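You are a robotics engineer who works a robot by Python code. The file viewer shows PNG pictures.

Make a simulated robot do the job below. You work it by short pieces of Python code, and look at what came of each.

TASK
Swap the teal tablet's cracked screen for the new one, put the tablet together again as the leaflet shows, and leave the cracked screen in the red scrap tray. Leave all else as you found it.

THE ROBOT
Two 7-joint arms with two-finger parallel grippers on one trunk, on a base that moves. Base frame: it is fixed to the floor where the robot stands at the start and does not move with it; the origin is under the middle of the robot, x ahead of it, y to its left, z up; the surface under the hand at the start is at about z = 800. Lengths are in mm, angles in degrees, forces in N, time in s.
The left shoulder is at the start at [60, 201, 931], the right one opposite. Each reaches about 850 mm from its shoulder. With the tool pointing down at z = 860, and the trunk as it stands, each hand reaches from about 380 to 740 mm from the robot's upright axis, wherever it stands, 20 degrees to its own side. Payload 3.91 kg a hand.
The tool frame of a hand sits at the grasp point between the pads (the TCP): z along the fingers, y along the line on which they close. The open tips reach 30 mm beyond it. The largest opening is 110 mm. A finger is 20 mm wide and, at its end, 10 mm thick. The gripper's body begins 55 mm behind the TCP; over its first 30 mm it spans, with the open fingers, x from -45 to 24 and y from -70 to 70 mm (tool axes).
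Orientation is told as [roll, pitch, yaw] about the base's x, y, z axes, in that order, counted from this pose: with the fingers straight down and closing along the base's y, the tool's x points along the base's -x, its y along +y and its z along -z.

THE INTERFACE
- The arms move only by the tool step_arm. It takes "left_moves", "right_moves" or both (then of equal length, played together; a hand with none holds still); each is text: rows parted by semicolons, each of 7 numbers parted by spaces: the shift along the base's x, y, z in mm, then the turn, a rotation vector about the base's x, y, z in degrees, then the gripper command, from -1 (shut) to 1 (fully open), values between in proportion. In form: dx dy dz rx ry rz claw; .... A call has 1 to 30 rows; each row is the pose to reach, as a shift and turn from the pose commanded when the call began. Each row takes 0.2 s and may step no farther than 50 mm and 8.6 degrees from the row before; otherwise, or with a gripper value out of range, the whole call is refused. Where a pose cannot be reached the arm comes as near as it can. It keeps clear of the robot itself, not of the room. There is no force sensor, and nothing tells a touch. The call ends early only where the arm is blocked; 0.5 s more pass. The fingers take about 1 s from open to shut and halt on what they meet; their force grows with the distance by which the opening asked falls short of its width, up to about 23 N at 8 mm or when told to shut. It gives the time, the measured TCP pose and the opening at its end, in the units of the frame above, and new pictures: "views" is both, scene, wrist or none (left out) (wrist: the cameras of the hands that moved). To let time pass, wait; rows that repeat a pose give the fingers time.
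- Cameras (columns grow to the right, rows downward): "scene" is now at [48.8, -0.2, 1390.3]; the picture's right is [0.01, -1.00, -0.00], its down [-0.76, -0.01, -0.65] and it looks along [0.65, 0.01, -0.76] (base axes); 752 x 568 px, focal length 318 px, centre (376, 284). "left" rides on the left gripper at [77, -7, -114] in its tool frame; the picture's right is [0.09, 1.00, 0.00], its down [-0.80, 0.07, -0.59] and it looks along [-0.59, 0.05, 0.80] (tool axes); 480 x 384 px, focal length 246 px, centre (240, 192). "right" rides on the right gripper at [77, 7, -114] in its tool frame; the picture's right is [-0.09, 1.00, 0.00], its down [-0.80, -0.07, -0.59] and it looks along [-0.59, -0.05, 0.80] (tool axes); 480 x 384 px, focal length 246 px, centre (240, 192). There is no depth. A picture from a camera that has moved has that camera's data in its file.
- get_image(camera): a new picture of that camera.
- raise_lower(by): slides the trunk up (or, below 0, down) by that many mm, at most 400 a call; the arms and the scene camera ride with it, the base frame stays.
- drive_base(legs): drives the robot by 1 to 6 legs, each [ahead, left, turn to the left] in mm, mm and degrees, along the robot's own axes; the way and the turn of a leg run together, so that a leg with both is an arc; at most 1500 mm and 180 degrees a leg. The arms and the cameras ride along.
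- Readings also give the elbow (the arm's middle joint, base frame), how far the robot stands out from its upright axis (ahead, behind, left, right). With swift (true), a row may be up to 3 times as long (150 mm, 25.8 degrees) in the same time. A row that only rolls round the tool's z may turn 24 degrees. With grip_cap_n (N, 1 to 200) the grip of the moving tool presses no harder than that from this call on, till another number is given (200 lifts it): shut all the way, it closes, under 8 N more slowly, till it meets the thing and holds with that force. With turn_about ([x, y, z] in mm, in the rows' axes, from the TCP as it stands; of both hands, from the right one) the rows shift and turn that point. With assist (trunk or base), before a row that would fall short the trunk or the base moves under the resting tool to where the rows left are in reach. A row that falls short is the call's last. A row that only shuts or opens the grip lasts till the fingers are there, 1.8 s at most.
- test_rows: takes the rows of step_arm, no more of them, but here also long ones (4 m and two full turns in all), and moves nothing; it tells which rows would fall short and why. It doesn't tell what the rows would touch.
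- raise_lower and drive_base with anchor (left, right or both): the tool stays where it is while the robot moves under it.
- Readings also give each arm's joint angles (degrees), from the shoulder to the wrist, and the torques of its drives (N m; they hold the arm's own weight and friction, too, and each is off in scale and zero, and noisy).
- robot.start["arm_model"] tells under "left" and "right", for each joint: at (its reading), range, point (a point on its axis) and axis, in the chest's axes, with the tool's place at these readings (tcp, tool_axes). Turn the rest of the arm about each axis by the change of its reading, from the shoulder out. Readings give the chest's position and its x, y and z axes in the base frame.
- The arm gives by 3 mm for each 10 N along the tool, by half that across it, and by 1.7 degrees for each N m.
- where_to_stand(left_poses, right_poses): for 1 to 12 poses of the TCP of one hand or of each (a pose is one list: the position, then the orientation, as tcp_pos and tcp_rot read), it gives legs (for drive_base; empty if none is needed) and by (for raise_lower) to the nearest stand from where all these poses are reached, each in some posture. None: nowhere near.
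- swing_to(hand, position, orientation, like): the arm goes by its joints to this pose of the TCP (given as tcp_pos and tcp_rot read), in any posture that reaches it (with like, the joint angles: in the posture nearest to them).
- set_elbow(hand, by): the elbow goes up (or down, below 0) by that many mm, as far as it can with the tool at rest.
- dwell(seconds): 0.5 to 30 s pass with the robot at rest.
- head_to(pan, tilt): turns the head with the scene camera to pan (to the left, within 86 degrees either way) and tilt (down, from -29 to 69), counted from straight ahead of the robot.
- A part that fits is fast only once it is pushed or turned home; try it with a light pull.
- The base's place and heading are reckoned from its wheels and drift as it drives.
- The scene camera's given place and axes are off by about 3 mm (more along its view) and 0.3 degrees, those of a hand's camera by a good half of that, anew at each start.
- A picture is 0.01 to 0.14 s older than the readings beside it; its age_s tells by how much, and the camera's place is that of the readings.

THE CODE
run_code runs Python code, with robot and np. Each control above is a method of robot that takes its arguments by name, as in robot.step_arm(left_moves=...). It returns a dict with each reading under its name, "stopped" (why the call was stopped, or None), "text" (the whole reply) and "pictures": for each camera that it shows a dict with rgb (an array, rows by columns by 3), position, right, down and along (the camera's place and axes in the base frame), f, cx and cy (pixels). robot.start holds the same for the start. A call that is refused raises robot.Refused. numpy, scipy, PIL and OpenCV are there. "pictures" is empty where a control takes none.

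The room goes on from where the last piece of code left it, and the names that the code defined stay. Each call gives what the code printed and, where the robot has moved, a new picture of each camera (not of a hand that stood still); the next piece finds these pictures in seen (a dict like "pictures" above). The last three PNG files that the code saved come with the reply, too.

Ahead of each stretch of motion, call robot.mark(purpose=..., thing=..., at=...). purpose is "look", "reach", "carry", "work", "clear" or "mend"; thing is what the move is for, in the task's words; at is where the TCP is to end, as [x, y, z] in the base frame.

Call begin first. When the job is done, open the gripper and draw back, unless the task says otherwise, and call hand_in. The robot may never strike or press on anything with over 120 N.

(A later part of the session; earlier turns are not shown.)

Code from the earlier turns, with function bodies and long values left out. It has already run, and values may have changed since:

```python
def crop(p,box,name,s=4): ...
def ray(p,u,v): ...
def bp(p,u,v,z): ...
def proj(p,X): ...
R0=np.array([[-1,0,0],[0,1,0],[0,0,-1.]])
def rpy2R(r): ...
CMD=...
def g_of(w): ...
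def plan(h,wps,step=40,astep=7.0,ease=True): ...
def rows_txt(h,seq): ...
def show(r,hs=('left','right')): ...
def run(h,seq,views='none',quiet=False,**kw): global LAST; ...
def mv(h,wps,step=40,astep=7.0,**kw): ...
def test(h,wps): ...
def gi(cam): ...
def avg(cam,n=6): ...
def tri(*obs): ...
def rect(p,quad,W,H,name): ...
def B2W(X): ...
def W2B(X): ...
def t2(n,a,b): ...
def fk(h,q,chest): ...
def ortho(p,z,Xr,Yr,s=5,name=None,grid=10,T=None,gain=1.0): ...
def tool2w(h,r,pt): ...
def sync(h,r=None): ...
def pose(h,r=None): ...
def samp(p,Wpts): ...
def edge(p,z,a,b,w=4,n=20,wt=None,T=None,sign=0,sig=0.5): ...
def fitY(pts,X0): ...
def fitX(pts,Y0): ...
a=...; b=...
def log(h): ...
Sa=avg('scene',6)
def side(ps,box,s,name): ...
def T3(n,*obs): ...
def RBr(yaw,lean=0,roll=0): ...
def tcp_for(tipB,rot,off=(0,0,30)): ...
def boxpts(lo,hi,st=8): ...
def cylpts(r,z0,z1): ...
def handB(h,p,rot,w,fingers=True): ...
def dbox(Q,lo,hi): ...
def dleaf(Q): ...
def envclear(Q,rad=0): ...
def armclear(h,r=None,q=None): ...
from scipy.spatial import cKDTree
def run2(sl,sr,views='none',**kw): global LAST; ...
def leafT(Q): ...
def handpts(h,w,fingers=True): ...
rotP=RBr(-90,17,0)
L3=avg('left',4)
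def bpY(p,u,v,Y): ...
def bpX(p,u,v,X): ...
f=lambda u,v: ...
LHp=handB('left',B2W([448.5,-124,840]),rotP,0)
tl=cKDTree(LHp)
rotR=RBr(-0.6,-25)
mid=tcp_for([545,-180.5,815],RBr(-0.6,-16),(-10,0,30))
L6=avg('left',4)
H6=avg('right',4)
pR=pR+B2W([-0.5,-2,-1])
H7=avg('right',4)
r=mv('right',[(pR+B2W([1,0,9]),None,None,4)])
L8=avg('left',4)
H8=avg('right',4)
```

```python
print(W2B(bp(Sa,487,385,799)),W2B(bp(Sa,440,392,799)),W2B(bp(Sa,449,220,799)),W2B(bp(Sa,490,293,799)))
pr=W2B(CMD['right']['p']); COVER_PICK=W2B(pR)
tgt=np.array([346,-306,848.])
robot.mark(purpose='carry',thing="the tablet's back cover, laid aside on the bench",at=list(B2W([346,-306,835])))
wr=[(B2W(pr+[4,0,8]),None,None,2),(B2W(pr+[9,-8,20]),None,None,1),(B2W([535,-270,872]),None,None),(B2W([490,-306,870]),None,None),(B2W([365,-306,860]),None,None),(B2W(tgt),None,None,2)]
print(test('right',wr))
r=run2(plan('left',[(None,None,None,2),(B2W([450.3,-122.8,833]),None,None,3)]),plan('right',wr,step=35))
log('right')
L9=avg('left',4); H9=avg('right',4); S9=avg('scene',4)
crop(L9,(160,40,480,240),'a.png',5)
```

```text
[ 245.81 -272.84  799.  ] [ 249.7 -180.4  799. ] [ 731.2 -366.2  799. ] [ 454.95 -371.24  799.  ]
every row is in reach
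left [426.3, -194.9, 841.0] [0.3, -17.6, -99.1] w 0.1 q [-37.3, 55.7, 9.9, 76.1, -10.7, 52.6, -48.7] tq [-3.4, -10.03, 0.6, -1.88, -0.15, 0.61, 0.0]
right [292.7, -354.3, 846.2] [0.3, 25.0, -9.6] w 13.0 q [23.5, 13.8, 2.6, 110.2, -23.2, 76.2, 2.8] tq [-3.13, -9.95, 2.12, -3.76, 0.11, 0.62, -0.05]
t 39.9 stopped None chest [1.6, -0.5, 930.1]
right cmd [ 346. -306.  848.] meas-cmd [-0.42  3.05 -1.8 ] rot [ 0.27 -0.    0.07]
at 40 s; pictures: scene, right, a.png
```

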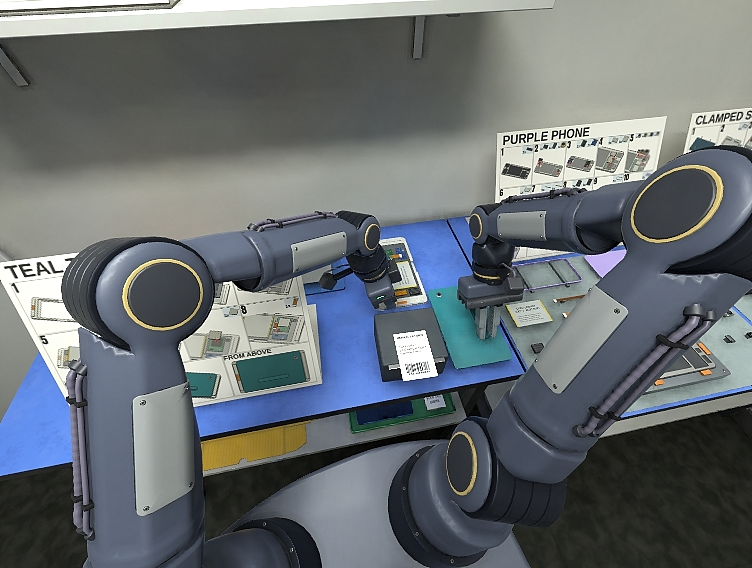

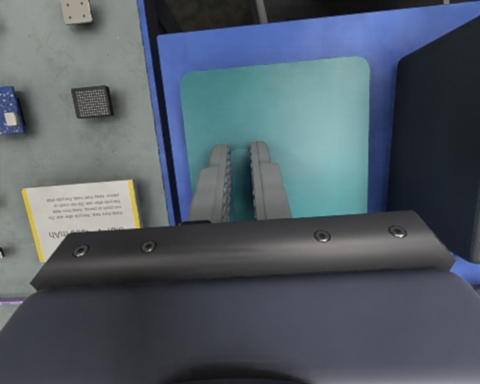

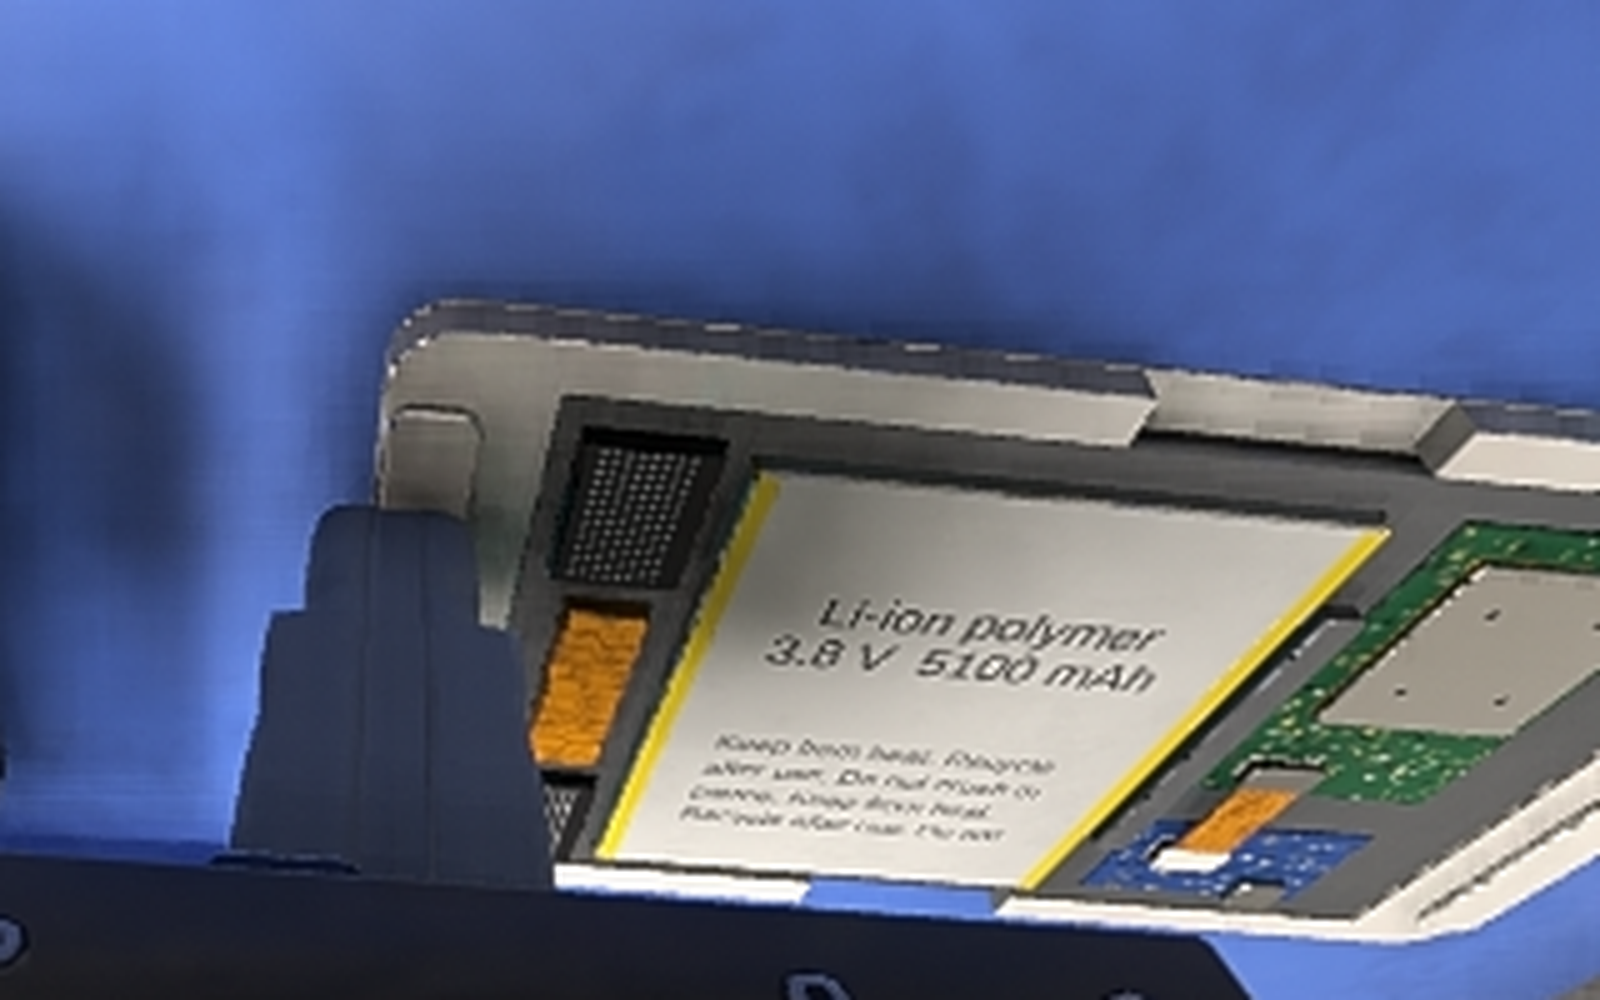

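```python
r=mv('right',[(B2W([346,-306,836]),None,None,3)])
log('right'); COVER_SET=dict(p=CMD['right']['p'].copy(),r=CMD['right']['r'],meas=pose('right'))
HC0=avg('right',4)
r=mv('right',[(None,None,g_of(30))],quiet=True)
HC1=avg('right',4)
LHp=handB('left',B2W([451.5,-124,841]),rotP,0); tl=cKDTree(LHp)
hov=B2W([560,-205,900])
wr=[(B2W([356,-306,868]),RBr(-0.6,-21),g_of(40),2),(B2W([500,-270,905]),RBr(-0.6,-3),g_of(100)),(hov,RBr(-0.6,0),1)]
print([round(tl.query(handB('right',p,rot,110))[0].min()) for p,rot,g in plan('right',wr)])
for Y,z,yaw in [(-158,832,0),(-158,880,0),(-158,832,-180)]:
    print(Y,z,yaw,round(tl.query(handB('right',B2W([560,Y,z]),RBr(yaw,0),110))[0].min()))
robot.mark(purpose='reach',thing="the tablet's mid-plate",at=list(hov))
r=mv('right',wr)
log('right')
M1=avg('right',6)
ortho(M1,806,(465,685),(-235,-80),6,'a.png'); crop(L9,(360,95,480,165),'b.png',12)
```

```text
right [294.1, -356.4, 834.7] [0.3, 25.2, -9.6] w 13.0 q [23.8, 15.2, 2.3, 110.4, -23.7, 74.6, 2.9] tq [-1.87, -7.69, 1.07, -3.18, -0.11, -0.71, -0.09]
t 40.7 stopped None chest [1.6, -0.4, 930.2]
right cmd [ 346. -306.  836.] meas-cmd [ 1.3   1.21 -1.3 ] rot [0.27 0.2  0.07]
[84, 83, 74, 65, 56, 47, 25, 10, 22]
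-158 832 0 4
-158 880 0 14
-158 832 -180 3
right [521.7, -292.0, 897.9] [0.1, 0.1, -9.6] w 109.9 q [9.8, 29.5, 10.1, 79.7, -26.2, 72.7, 16.9] tq [-4.09, -13.42, 2.76, -5.31, 0.06, -0.12, -0.1]
t 44.1 stopped None chest [1.8, -0.6, 930.7]
right cmd [ 560. -205.  900.] meas-cmd [ 1.67  0.17 -2.1 ] rot [0.1 0.1 0.2]
at 44 s; pictures: scene, right, a.png, b.png
```

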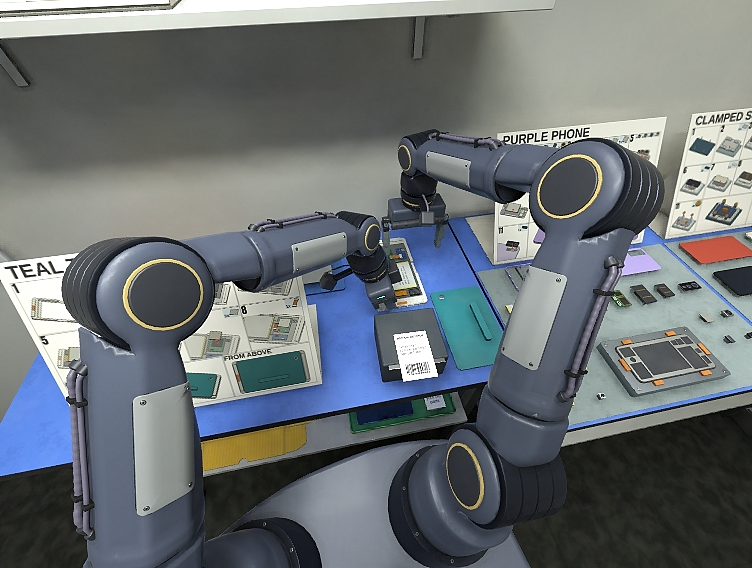

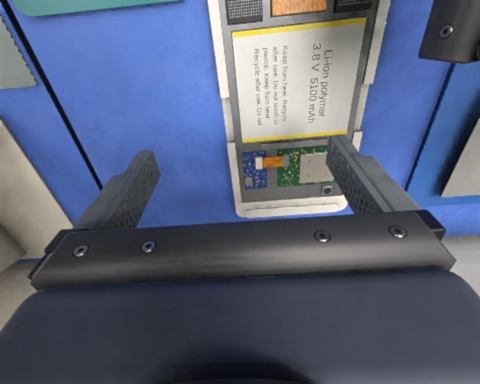

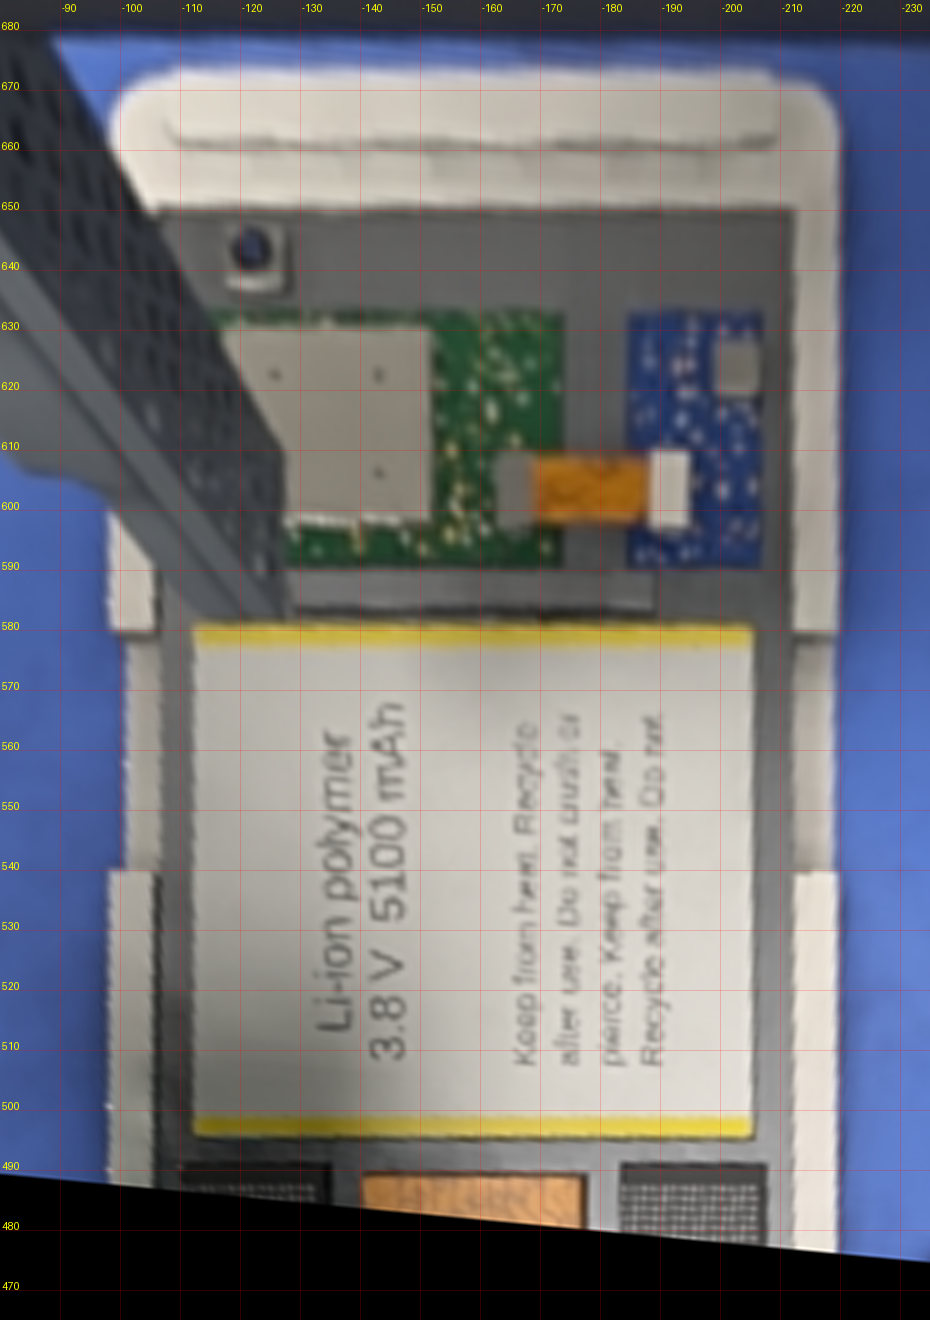

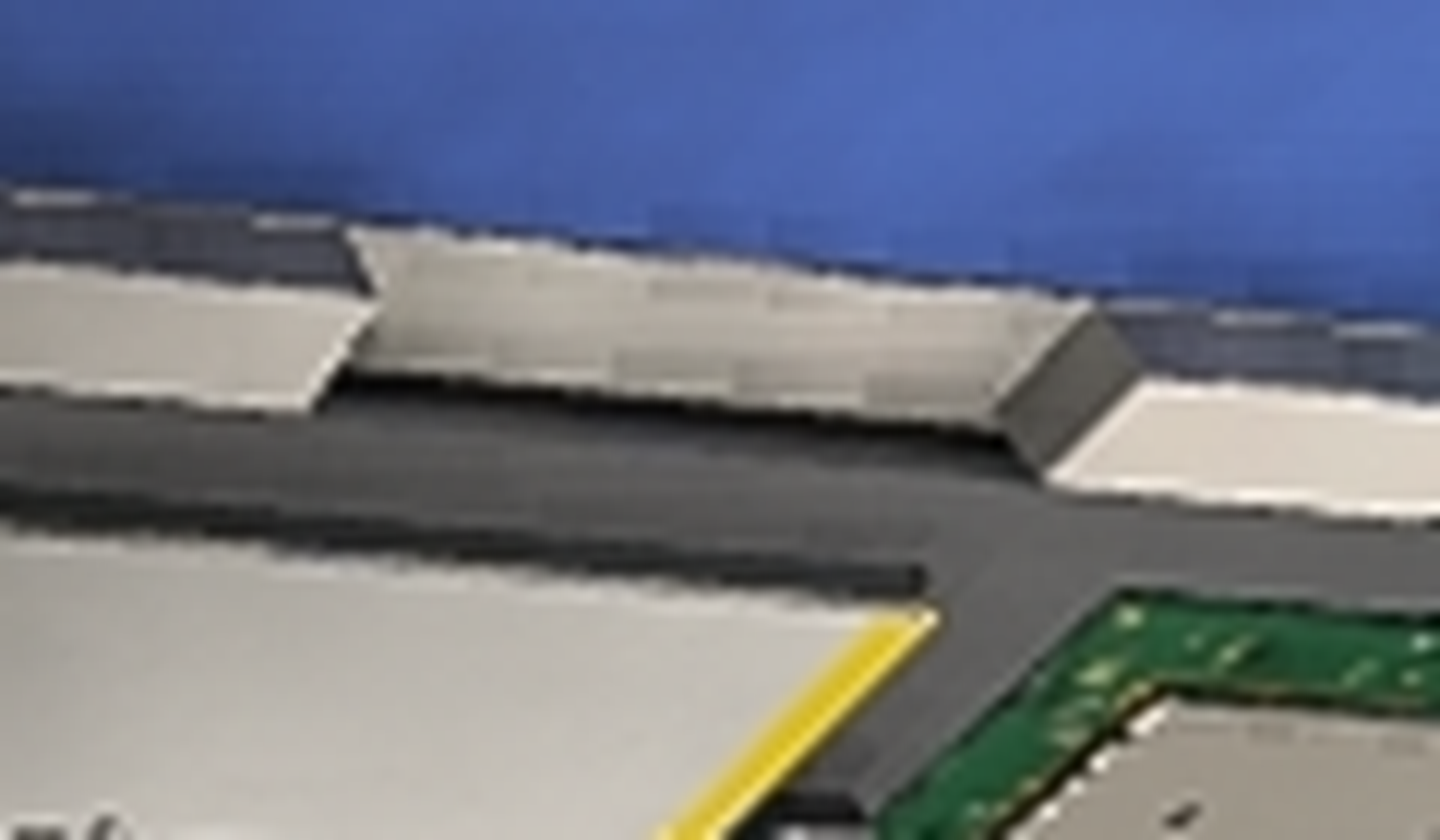

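```python
import matplotlib; matplotlib.use('Agg'); import matplotlib.pyplot as plt
L9=avg('left',12)
f=lambda u,v:(360+u/12,95+v/12)
for n,uv in dict(topin_far=(1047,481),topout_far=(1143,378),topin_near=(308,413),topout_near=(378,296)).items(): print(n,W2B(bp(L9,*f(*uv),806)))
a=W2B(bp(L9,*f(308,413),806)); b=W2B(bp(L9,*f(1047,481),806))
print('floor in far',bpY(L9,*f(995,412),b[1]),'floor out far',bpY(L9,*f(1090,300),W2B(bp(L9,*f(1143,378),806))[1]))
zs=np.arange(796,812,0.1)
def prof(x0,x1):
    Xs=np.linspace(x0,x1,60); Ys=a[1]+(Xs-a[0])*(b[1]-a[1])/(b[0]-a[0])
    return np.array([samp(L9,B2W(np.c_[Xs,Ys,np.full(60,z)])).mean(0) for z in zs])
plt.figure(figsize=(12,6)); plt.plot(zs,prof(547,572).mean(1),label='notch'); plt.plot(zs,prof(510,535).mean(1),label='wall'); plt.xticks(np.arange(796,812)); plt.grid(); plt.legend(); plt.savefig('a.png'); plt.close()
RHs=np.vstack([handB('right',B2W([560,-159,z]),RBr(-0.6,0),110) for z in (830,850,870)]); tr=cKDTree(RHs)
res=[]
for yaw in (-30,-45,-60,-75,-90):
  for lean in (12,17,22):
    for roll in (-12,-6,0,6):
      for Y in (-108,-116,-124):
        rot=RBr(yaw,lean,roll); tips=np.array([[x,y,30] for x in(-9,9) for y in (-9,9)]); lo=tips[np.argmin((rot.as_matrix()@R0@tips.T)[2])]
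        p=tcp_for([454,Y,808.5],rot,lo); Q=handB('left',p,rot,0); c=envclear(Q); d=round(tr.query(Q)[0].min())
        res.append((min(c['leaf']-10,c['printer']+6,d),yaw,lean,roll,Y,c['leaf'],c['printer'],d))
res.sort(reverse=True); print(*res[:10],sep='\n')
```

```text
Traceback (most recent call last):
  File "code31", line 2, in <module>
    import matplotlib; matplotlib.use('Agg'); import matplotlib.pyplot as plt
    ^^^^^^^^^^^^^^^^^
ModuleNotFoundError: No module named 'matplotlib'
at 44 s; pictures: none, as the robot has not moved
```

```python
L9=avg('left',12)
f=lambda u,v:(360+u/12,95+v/12)
for n,uv in dict(topin_far=(1047,481),topout_far=(1143,378),topin_near=(308,413),topout_near=(378,296)).items(): print(n,W2B(bp(L9,*f(*uv),806)))
a=W2B(bp(L9,*f(308,413),806)); b=W2B(bp(L9,*f(1047,481),806))
print('floor in far',bpY(L9,*f(995,412),b[1]),'floor out far',bpY(L9,*f(1090,300),W2B(bp(L9,*f(1143,378),806))[1]))
zs=np.arange(797,810,0.4)
def prof(x0,x1):
    Xs=np.linspace(x0,x1,60); Ys=a[1]+(Xs-a[0])*(b[1]-a[1])/(b[0]-a[0])
    return np.array([samp(L9,B2W(np.c_[Xs,Ys,np.full(60,z)])).mean(0) for z in zs])
for z,u,v in zip(zs,prof(549,572).mean(1),prof(510,535).mean(1)): print('%.1f %4.0f %4.0f'%(z,u,v))
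RHs=np.vstack([handB('right',B2W([560,-159,z]),RBr(-0.6,0),110) for z in (830,850,870)]); tr=cKDTree(RHs)
res=[]
for yaw in (-30,-45,-60,-75,-90):
  for lean in (12,17,22):
    for roll in (-12,-6,0,6):
      for Y in (-108,-116,-124):
        rot=RBr(yaw,lean,roll); tips=np.array([[x,y,30] for x in(-9,9) for y in (-9,9)]); lo=tips[np.argmin((rot.as_matrix()@R0@tips.T)[2])]
        p=tcp_for([454,Y,808.5],rot,lo); Q=handB('left',p,rot,0); c=envclear(Q); d=round(tr.query(Q)[0].min())
        res.append((min(c['leaf']-10,c['printer']+6,d),yaw,lean,roll,Y,c['leaf'],c['printer'],d))
res.sort(reverse=True); print(*res[:10],sep='\n')
```

```text
topin_far [ 577.62 -106.14  806.  ]
topout_far [577.31 -99.57 806.  ]
topin_near [ 538.04 -105.88  806.  ]
topout_near [537.4  -98.77 806.  ]
floor in far [ 577.44 -106.14  800.64] floor out far [577.68 -99.57 799.88]
797.0  168  170
797.4  165  168
797.8  161  167
798.2  156  166
798.6  152  166
799.0  150  166
799.4  149  167
799.8  147  167
800.2  146  167
800.6  147  167
801.0  147  167
801.4  137  167
801.8  109  167
802.2   70  167
802.6   40  167
803.0   27  167
803.4   24  167
803.8   29  167
804.2   39  168
804.6   49  170
805.0   58  173
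805.4   65  167
805.8   72  143
806.2   82  107
806.6   91   84
807.0   97   80
807.4   98   84
807.8   98   85
808.2   97   86
808.6   96   86
809.0   95   85
809.4   95   83
809.8   93   81
(13, -30, 22, -6, -108, 48, 7, 13)
(13, -30, 22, -12, -108, 27, 11, 13)
(13, -45, 22, -6, -108, 32, 7, 18)
(11, -45, 22, -6, -116, 39, 7, 11)
(10, -30, 22, -12, -116, 34, 11, 10)
(9, -30, 22, 0, -108, 43, 3, 12)
(9, -30, 22, 0, -116, 50, 3, 9)
(9, -30, 22, -6, -116, 55, 7, 9)
(9, -45, 22, 0, -108, 34, 3, 17)
(9, -45, 22, 0, -116, 42, 3, 11)
at 44 s; pictures: none, as the robot has not moved
```

```python
print(fitY(edge(M1,806,(485,-219.5),(535,-219.5),w=2.5),560),fitY(np.vstack([edge(M1,806,(485,-212),(535,-212),w=2),edge(M1,806,(585,-212),(645,-212),w=2)]),560),fitY(edge(M1,806,(492,-98),(535,-98),w=2.5),560))
rotQ=RBr(-45,22,-7); tips=np.array([[x,y,30] for x in(-9,9) for y in (-9,9)]); loQ=tips[np.argmin((rotQ.as_matrix()@R0@tips.T)[2])]
pQ=tcp_for([454.5,-113,808.5],rotQ,loQ); print(loQ,W2B(pQ),[W2B(pQ+rotQ.as_matrix()@R0@t).round(1) for t in tips])
wl=[(B2W([450.3,-122.8,846]),None,None,2),(pQ+[0,0,8],rotQ,None),(pQ+[0,0,-3],rotQ,None,2)]
wr=[(None,None,None,5),(B2W([559,-159,862]),RBr(-0.2,0),None,4),(B2W([559,-159,848]),None,None,2)]
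sl,sr=plan('left',wl),plan('right',wr); print(len(sl),len(sr))
for i in range(max(len(sl),len(sr))):
    a=sl[min(i,len(sl)-1)];b=sr[min(i,len(sr)-1)]
    Q=handB('left',a[0],a[1],0); print(envclear(Q),round(cKDTree(handB('right',b[0],b[1],110)).query(Q)[0].min()))
```

```text
(np.float64(-219.65), np.float64(-0.18), np.float64(0.04)) (np.float64(-212.38), np.float64(0.02), np.float64(0.1)) (np.float64(-98.24), np.float64(-0.08), np.float64(0.05))
[ 9  9 30] [ 448.49 -114.45  840.5 ] [array([ 453.1, -136.9,  817.3]), array([ 466.3, -124.8,  815.2]), array([ 441.3, -125.1,  810.5]), array([ 454.5, -113. ,  808.5])]
11 11
{'leaf': 32, 'printer': 6, 'shelf': 202, 'wall': 216} 24
{'leaf': 30, 'printer': 13, 'shelf': 196, 'wall': 216} 22
{'leaf': 24, 'printer': 13, 'shelf': 198, 'wall': 213} 21
{'leaf': 22, 'printer': 13, 'shelf': 199, 'wall': 211} 25
{'leaf': 20, 'printer': 14, 'shelf': 201, 'wall': 210} 28
{'leaf': 19, 'printer': 14, 'shelf': 203, 'wall': 210} 28
{'leaf': 22, 'printer': 15, 'shelf': 205, 'wall': 211} 26
{'leaf': 30, 'printer': 15, 'shelf': 208, 'wall': 213} 23
{'leaf': 35, 'printer': 16, 'shelf': 211, 'wall': 216} 21
{'leaf': 33, 'printer': 10, 'shelf': 216, 'wall': 216} 20
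{'leaf': 32, 'printer': 5, 'shelf': 221, 'wall': 216} 20
at 44 s; pictures: none, as the robot has not moved
```

```python
robot.mark(purpose='reach',thing="the tablet's mid-plate, by the two notches",at=list(B2W([559,-159,834])))
r=run2(sl,sr)
log('left');log('right'); print(armclear('left'))
M2=avg('right',6); L10=avg('left',6)
crop(M2,(80,0,400,230),'a.png',5); crop(L10,(160,0,480,240),'b.png',5)
```

```text
left [425.0, -185.8, 840.5] [-7.0, -22.1, -54.2] w 0.1 q [-45.2, 50.1, -2.1, 87.5, -2.7, 36.0, -10.8] tq [-4.33, -10.87, 0.91, -4.78, 0.04, -0.21, 0.02]
right [525.5, -245.6, 848.3] [0.1, 0.2, -9.1] w 109.9 q [6.2, 34.6, 9.4, 84.2, -28.1, 65.1, 23.5] tq [-5.38, -13.01, 2.65, -5.47, -0.07, -0.11, 0.0]
t 46.6 stopped None chest [1.9, -0.3, 930.9]
left cmd [ 448.49 -114.45  837.5 ] meas-cmd [ 0.75 -1.01  3.  ] rot [-0.07 -0.07 -0.  ]
right cmd [ 559. -159.  848.] meas-cmd [-0.99  0.58  0.3 ] rot [0.1 0.2 0.3]
('elbow', array([ 224.,  141., 1198.]), 'wrist', array([ 412.,  -43., 1030.]), {'leaf': 28, 'printer': 105, 'shelf': 224, 'wall': 272})
at 47 s; pictures: scene, right, left, a.png, b.png
```

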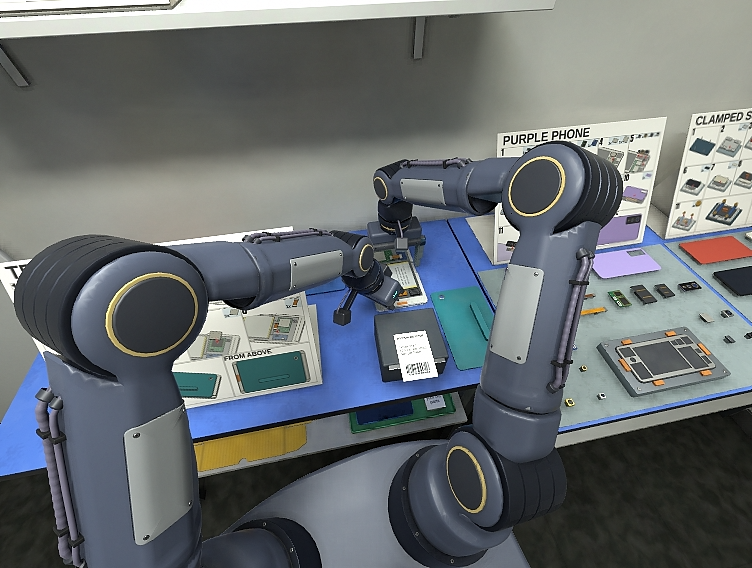

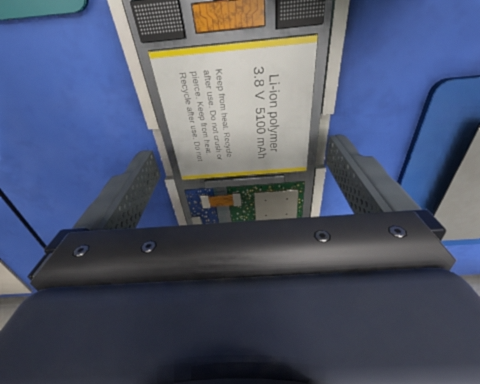

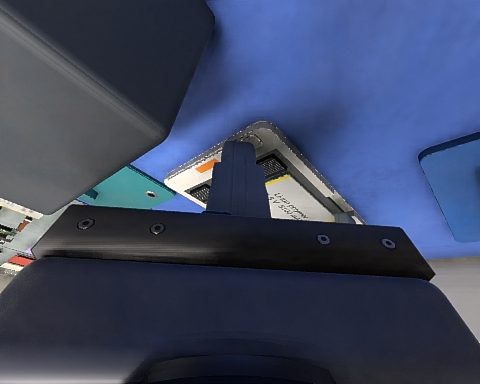

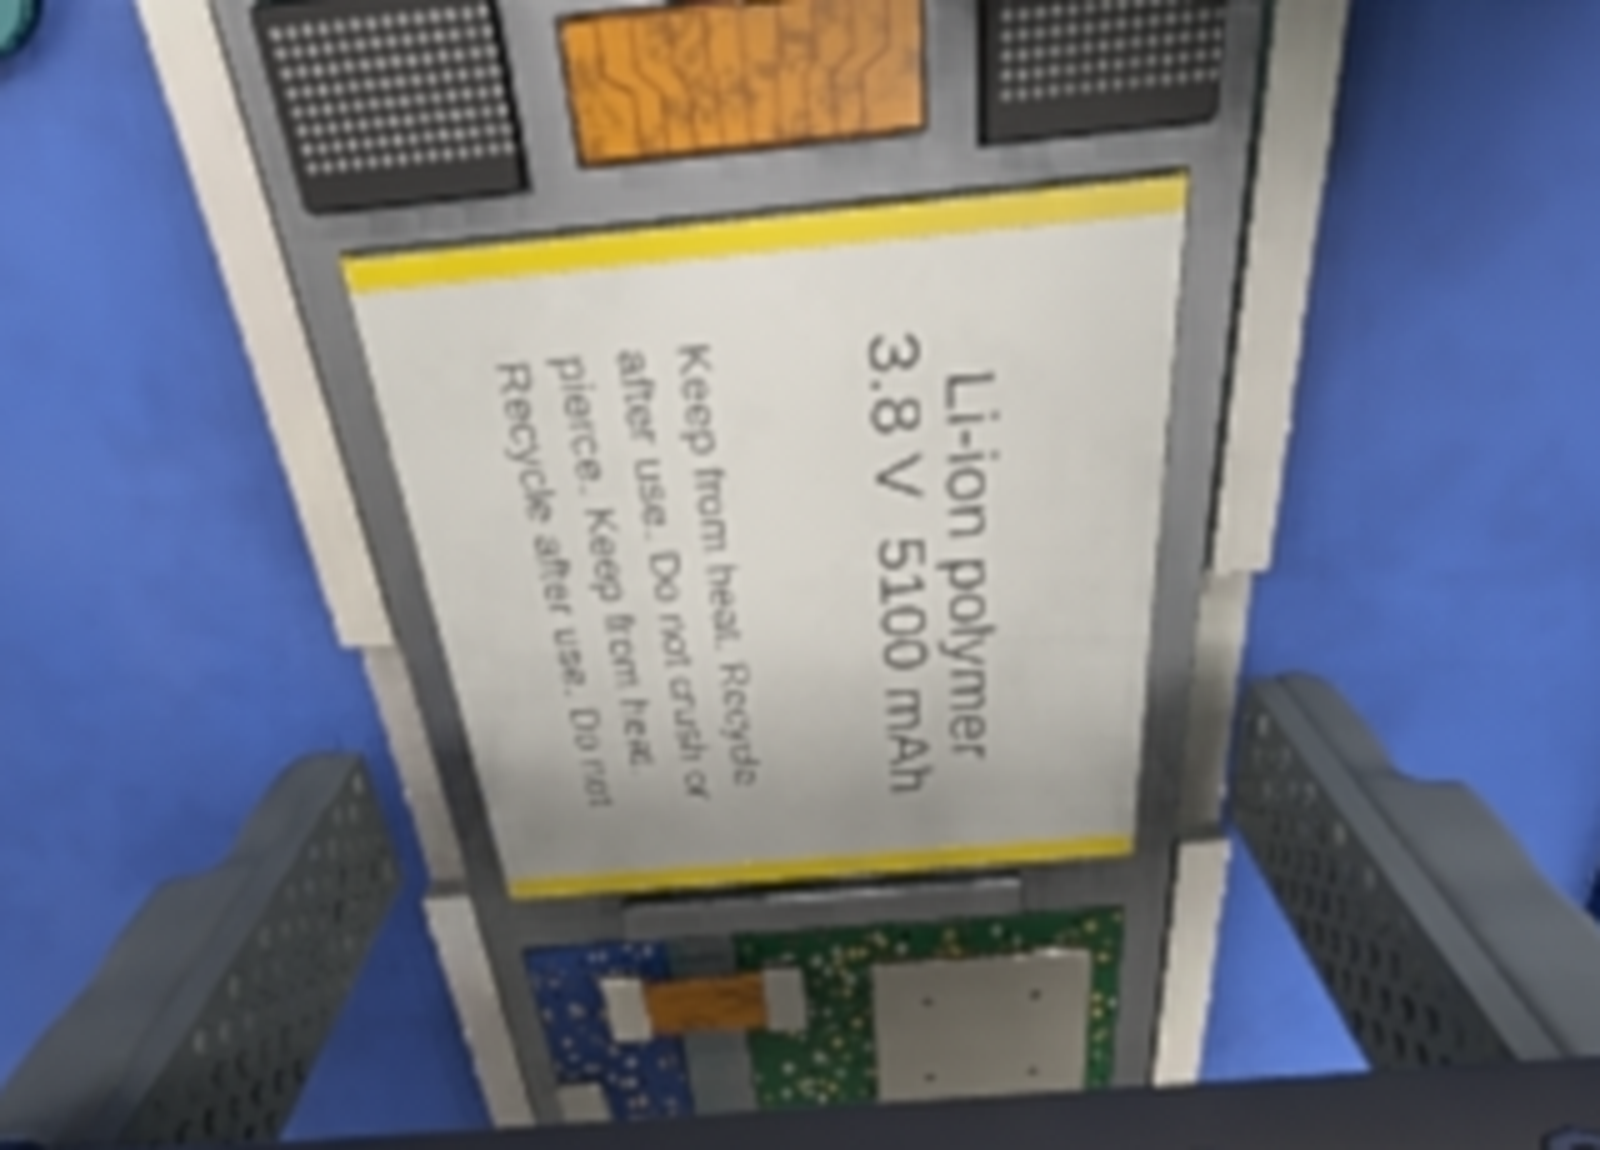

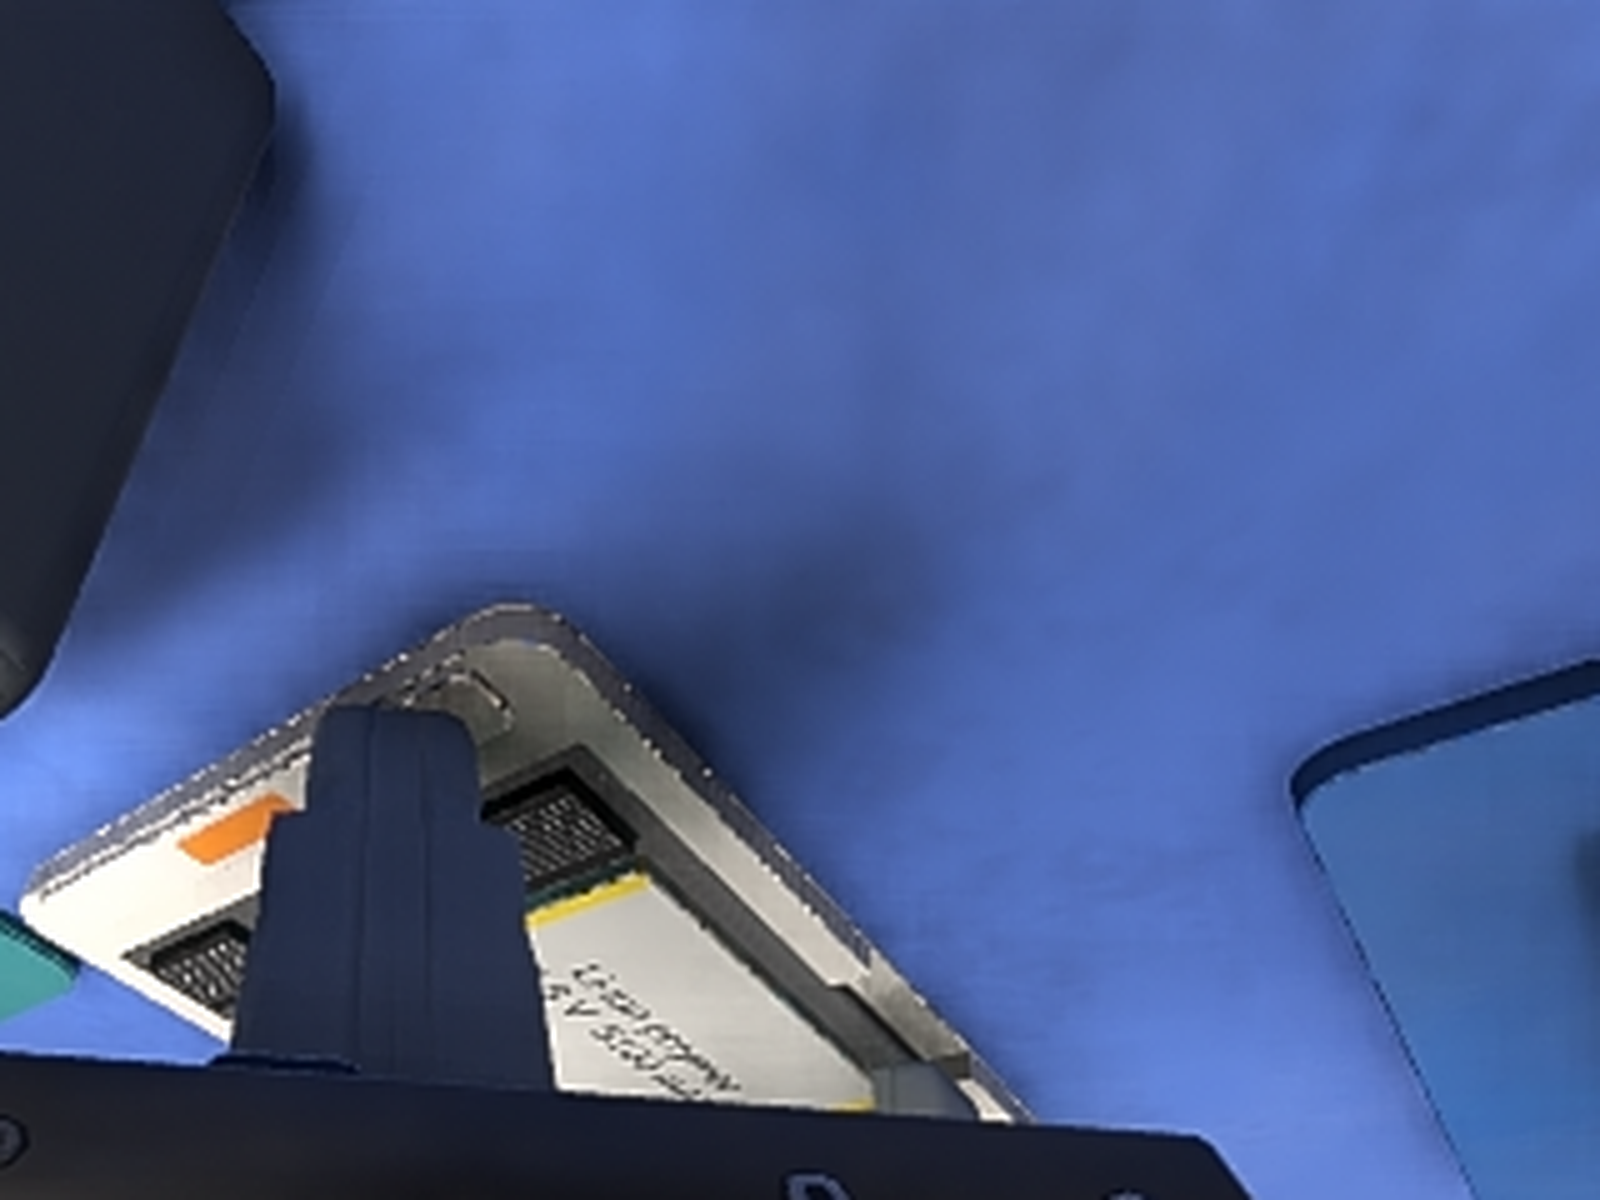

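```python
def frame_meas(p,z=806,cY=-159,Xn=540,Xf=579.5,X0=None,verbose=True):
    cam=W2B(p['position']); X0=X0 or cam[0]+8
    L=fitY(np.vstack([edge(p,z,(X0,cY+60.7),(Xn-4,cY+60.7),w=3,wt=(1,0.5,-1)),edge(p,z,(Xf+4,cY+60.7),(Xf+22,cY+60.7),w=3,wt=(1,0.5,-1),n=10)]),560)
    Rr=fitY(np.vstack([edge(p,z,(X0,cY-60.7),(Xn-4,cY-60.7),w=3,wt=(1,0.5,-1)),edge(p,z,(Xf+4,cY-60.7),(Xf+22,cY-60.7),w=3,wt=(1,0.5,-1),n=10)]),560)
    W=L[0]-Rr[0]; k=121.3/W; zt=cam[2]-(cam[2]-z)*k
    c=cam[1]+((L[0]+Rr[0])/2-cam[1])*k
    if verbose: print('L',L,'R',Rr,'W %.2f'%W,'top z %.2f'%zt,'centre Y %.2f'%c,'yaw %.2f'%((L[1]+Rr[1])/2))
    return c,zt,(L[1]+Rr[1])/2
frame_meas(M2); print(pose('right'))
ortho(M2,806,(470,620),(-235,-80),8,'a.png')
```

```text
L (np.float64(-97.32), np.float64(0.02), np.float64(0.06)) R (np.float64(-218.42), np.float64(-0.06), np.float64(0.06)) W 121.10 top z 805.74 centre Y -157.88 yaw -0.02
(array([ 558.01, -158.42,  848.3 ]), array([0.1, 0.2, 0.1]), 109.9)
at 47 s; pictures: a.png
```

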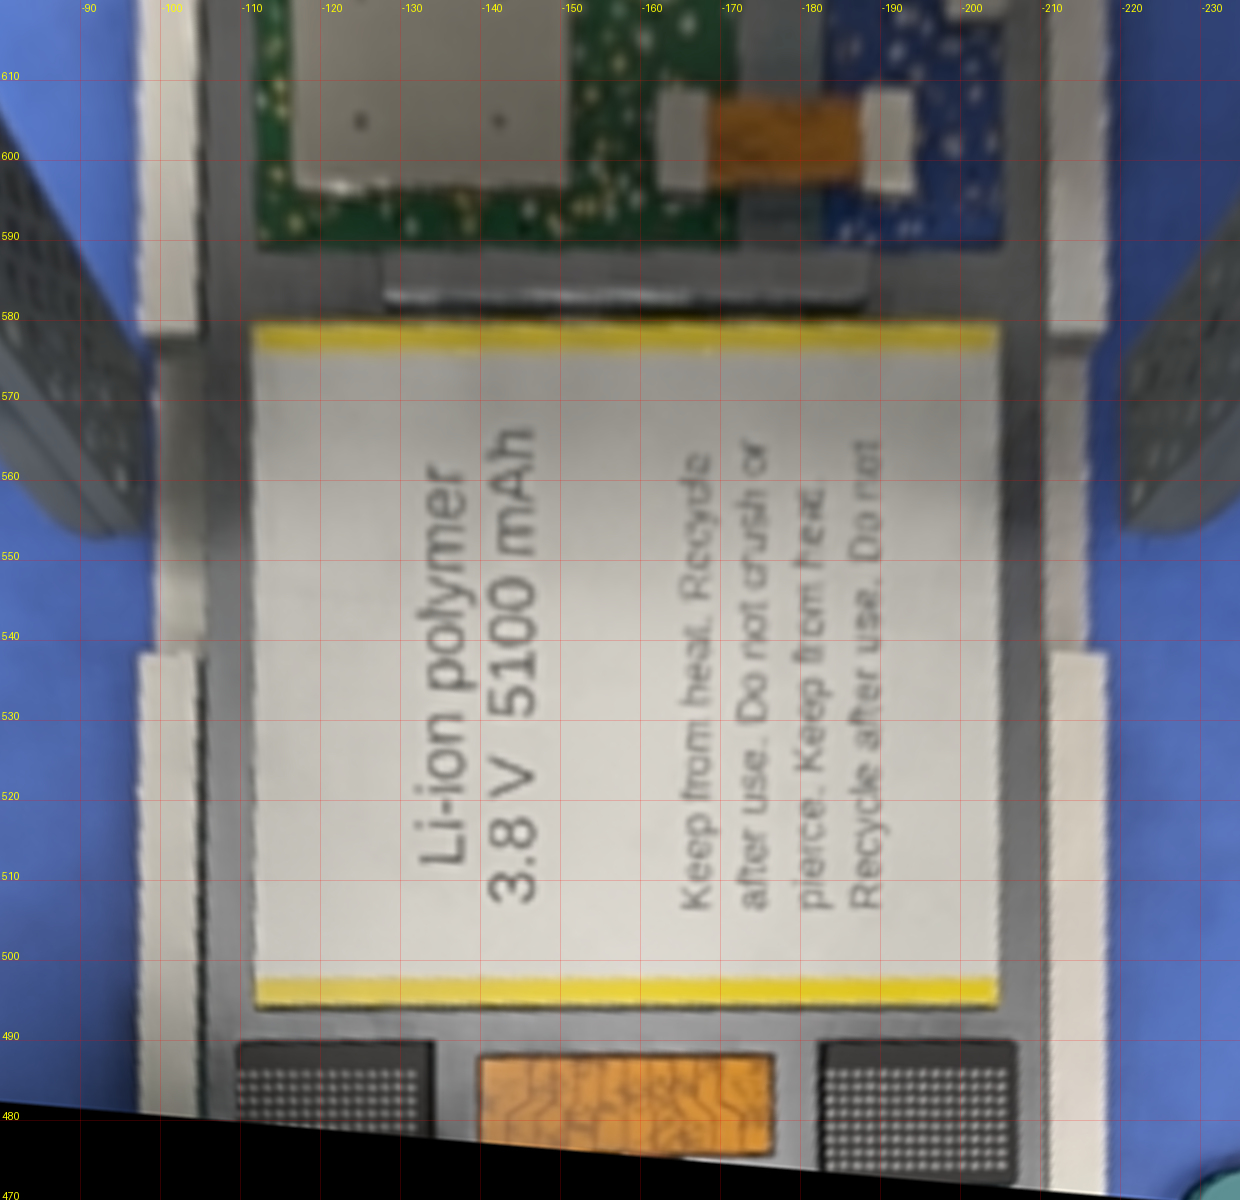

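```python
r=mv('right',[(B2W([559.2,-158.8,836]),RBr(-0.3,0.2),None,2),(B2W([559.2,-158.8,829.3]),None,None,2)],step=8)
log('right')
M3=avg('right',6); L11=avg('left',6)
frame_meas(M3,X0=490); print(pose('right'),W2B(M3['position']))
crop(M3,(110,80,370,230),'a.png',6); crop(L11,(290,160,400,240),'b.png',12)
```

```text
right [526.1, -246.9, 830.7] [0.0, -0.3, -9.0] w 109.9 q [6.5, 35.6, 8.8, 85.7, -28.9, 62.1, 24.1] tq [-3.94, -9.94, 1.74, -3.15, -0.05, -0.38, -0.01]
t 47.5 stopped None chest [1.7, -0.3, 930.8]
right cmd [ 559.2 -158.8  829.3] meas-cmd [-0.39 -0.81  1.4 ] rot [-0.  -0.1  0.5]
L (np.float64(-97.71), np.float64(0.05), np.float64(0.06)) R (np.float64(-220.25), np.float64(-0.14), np.float64(0.05)) W 122.54 top z 807.41 centre Y -158.92 yaw -0.05
(array([ 558.81, -159.61,  830.7 ]), array([ 0. , -0.3,  0.2]), 109.9) [ 479.91 -153.45  945.6 ]
at 48 s; pictures: scene, right, a.png, b.png
```

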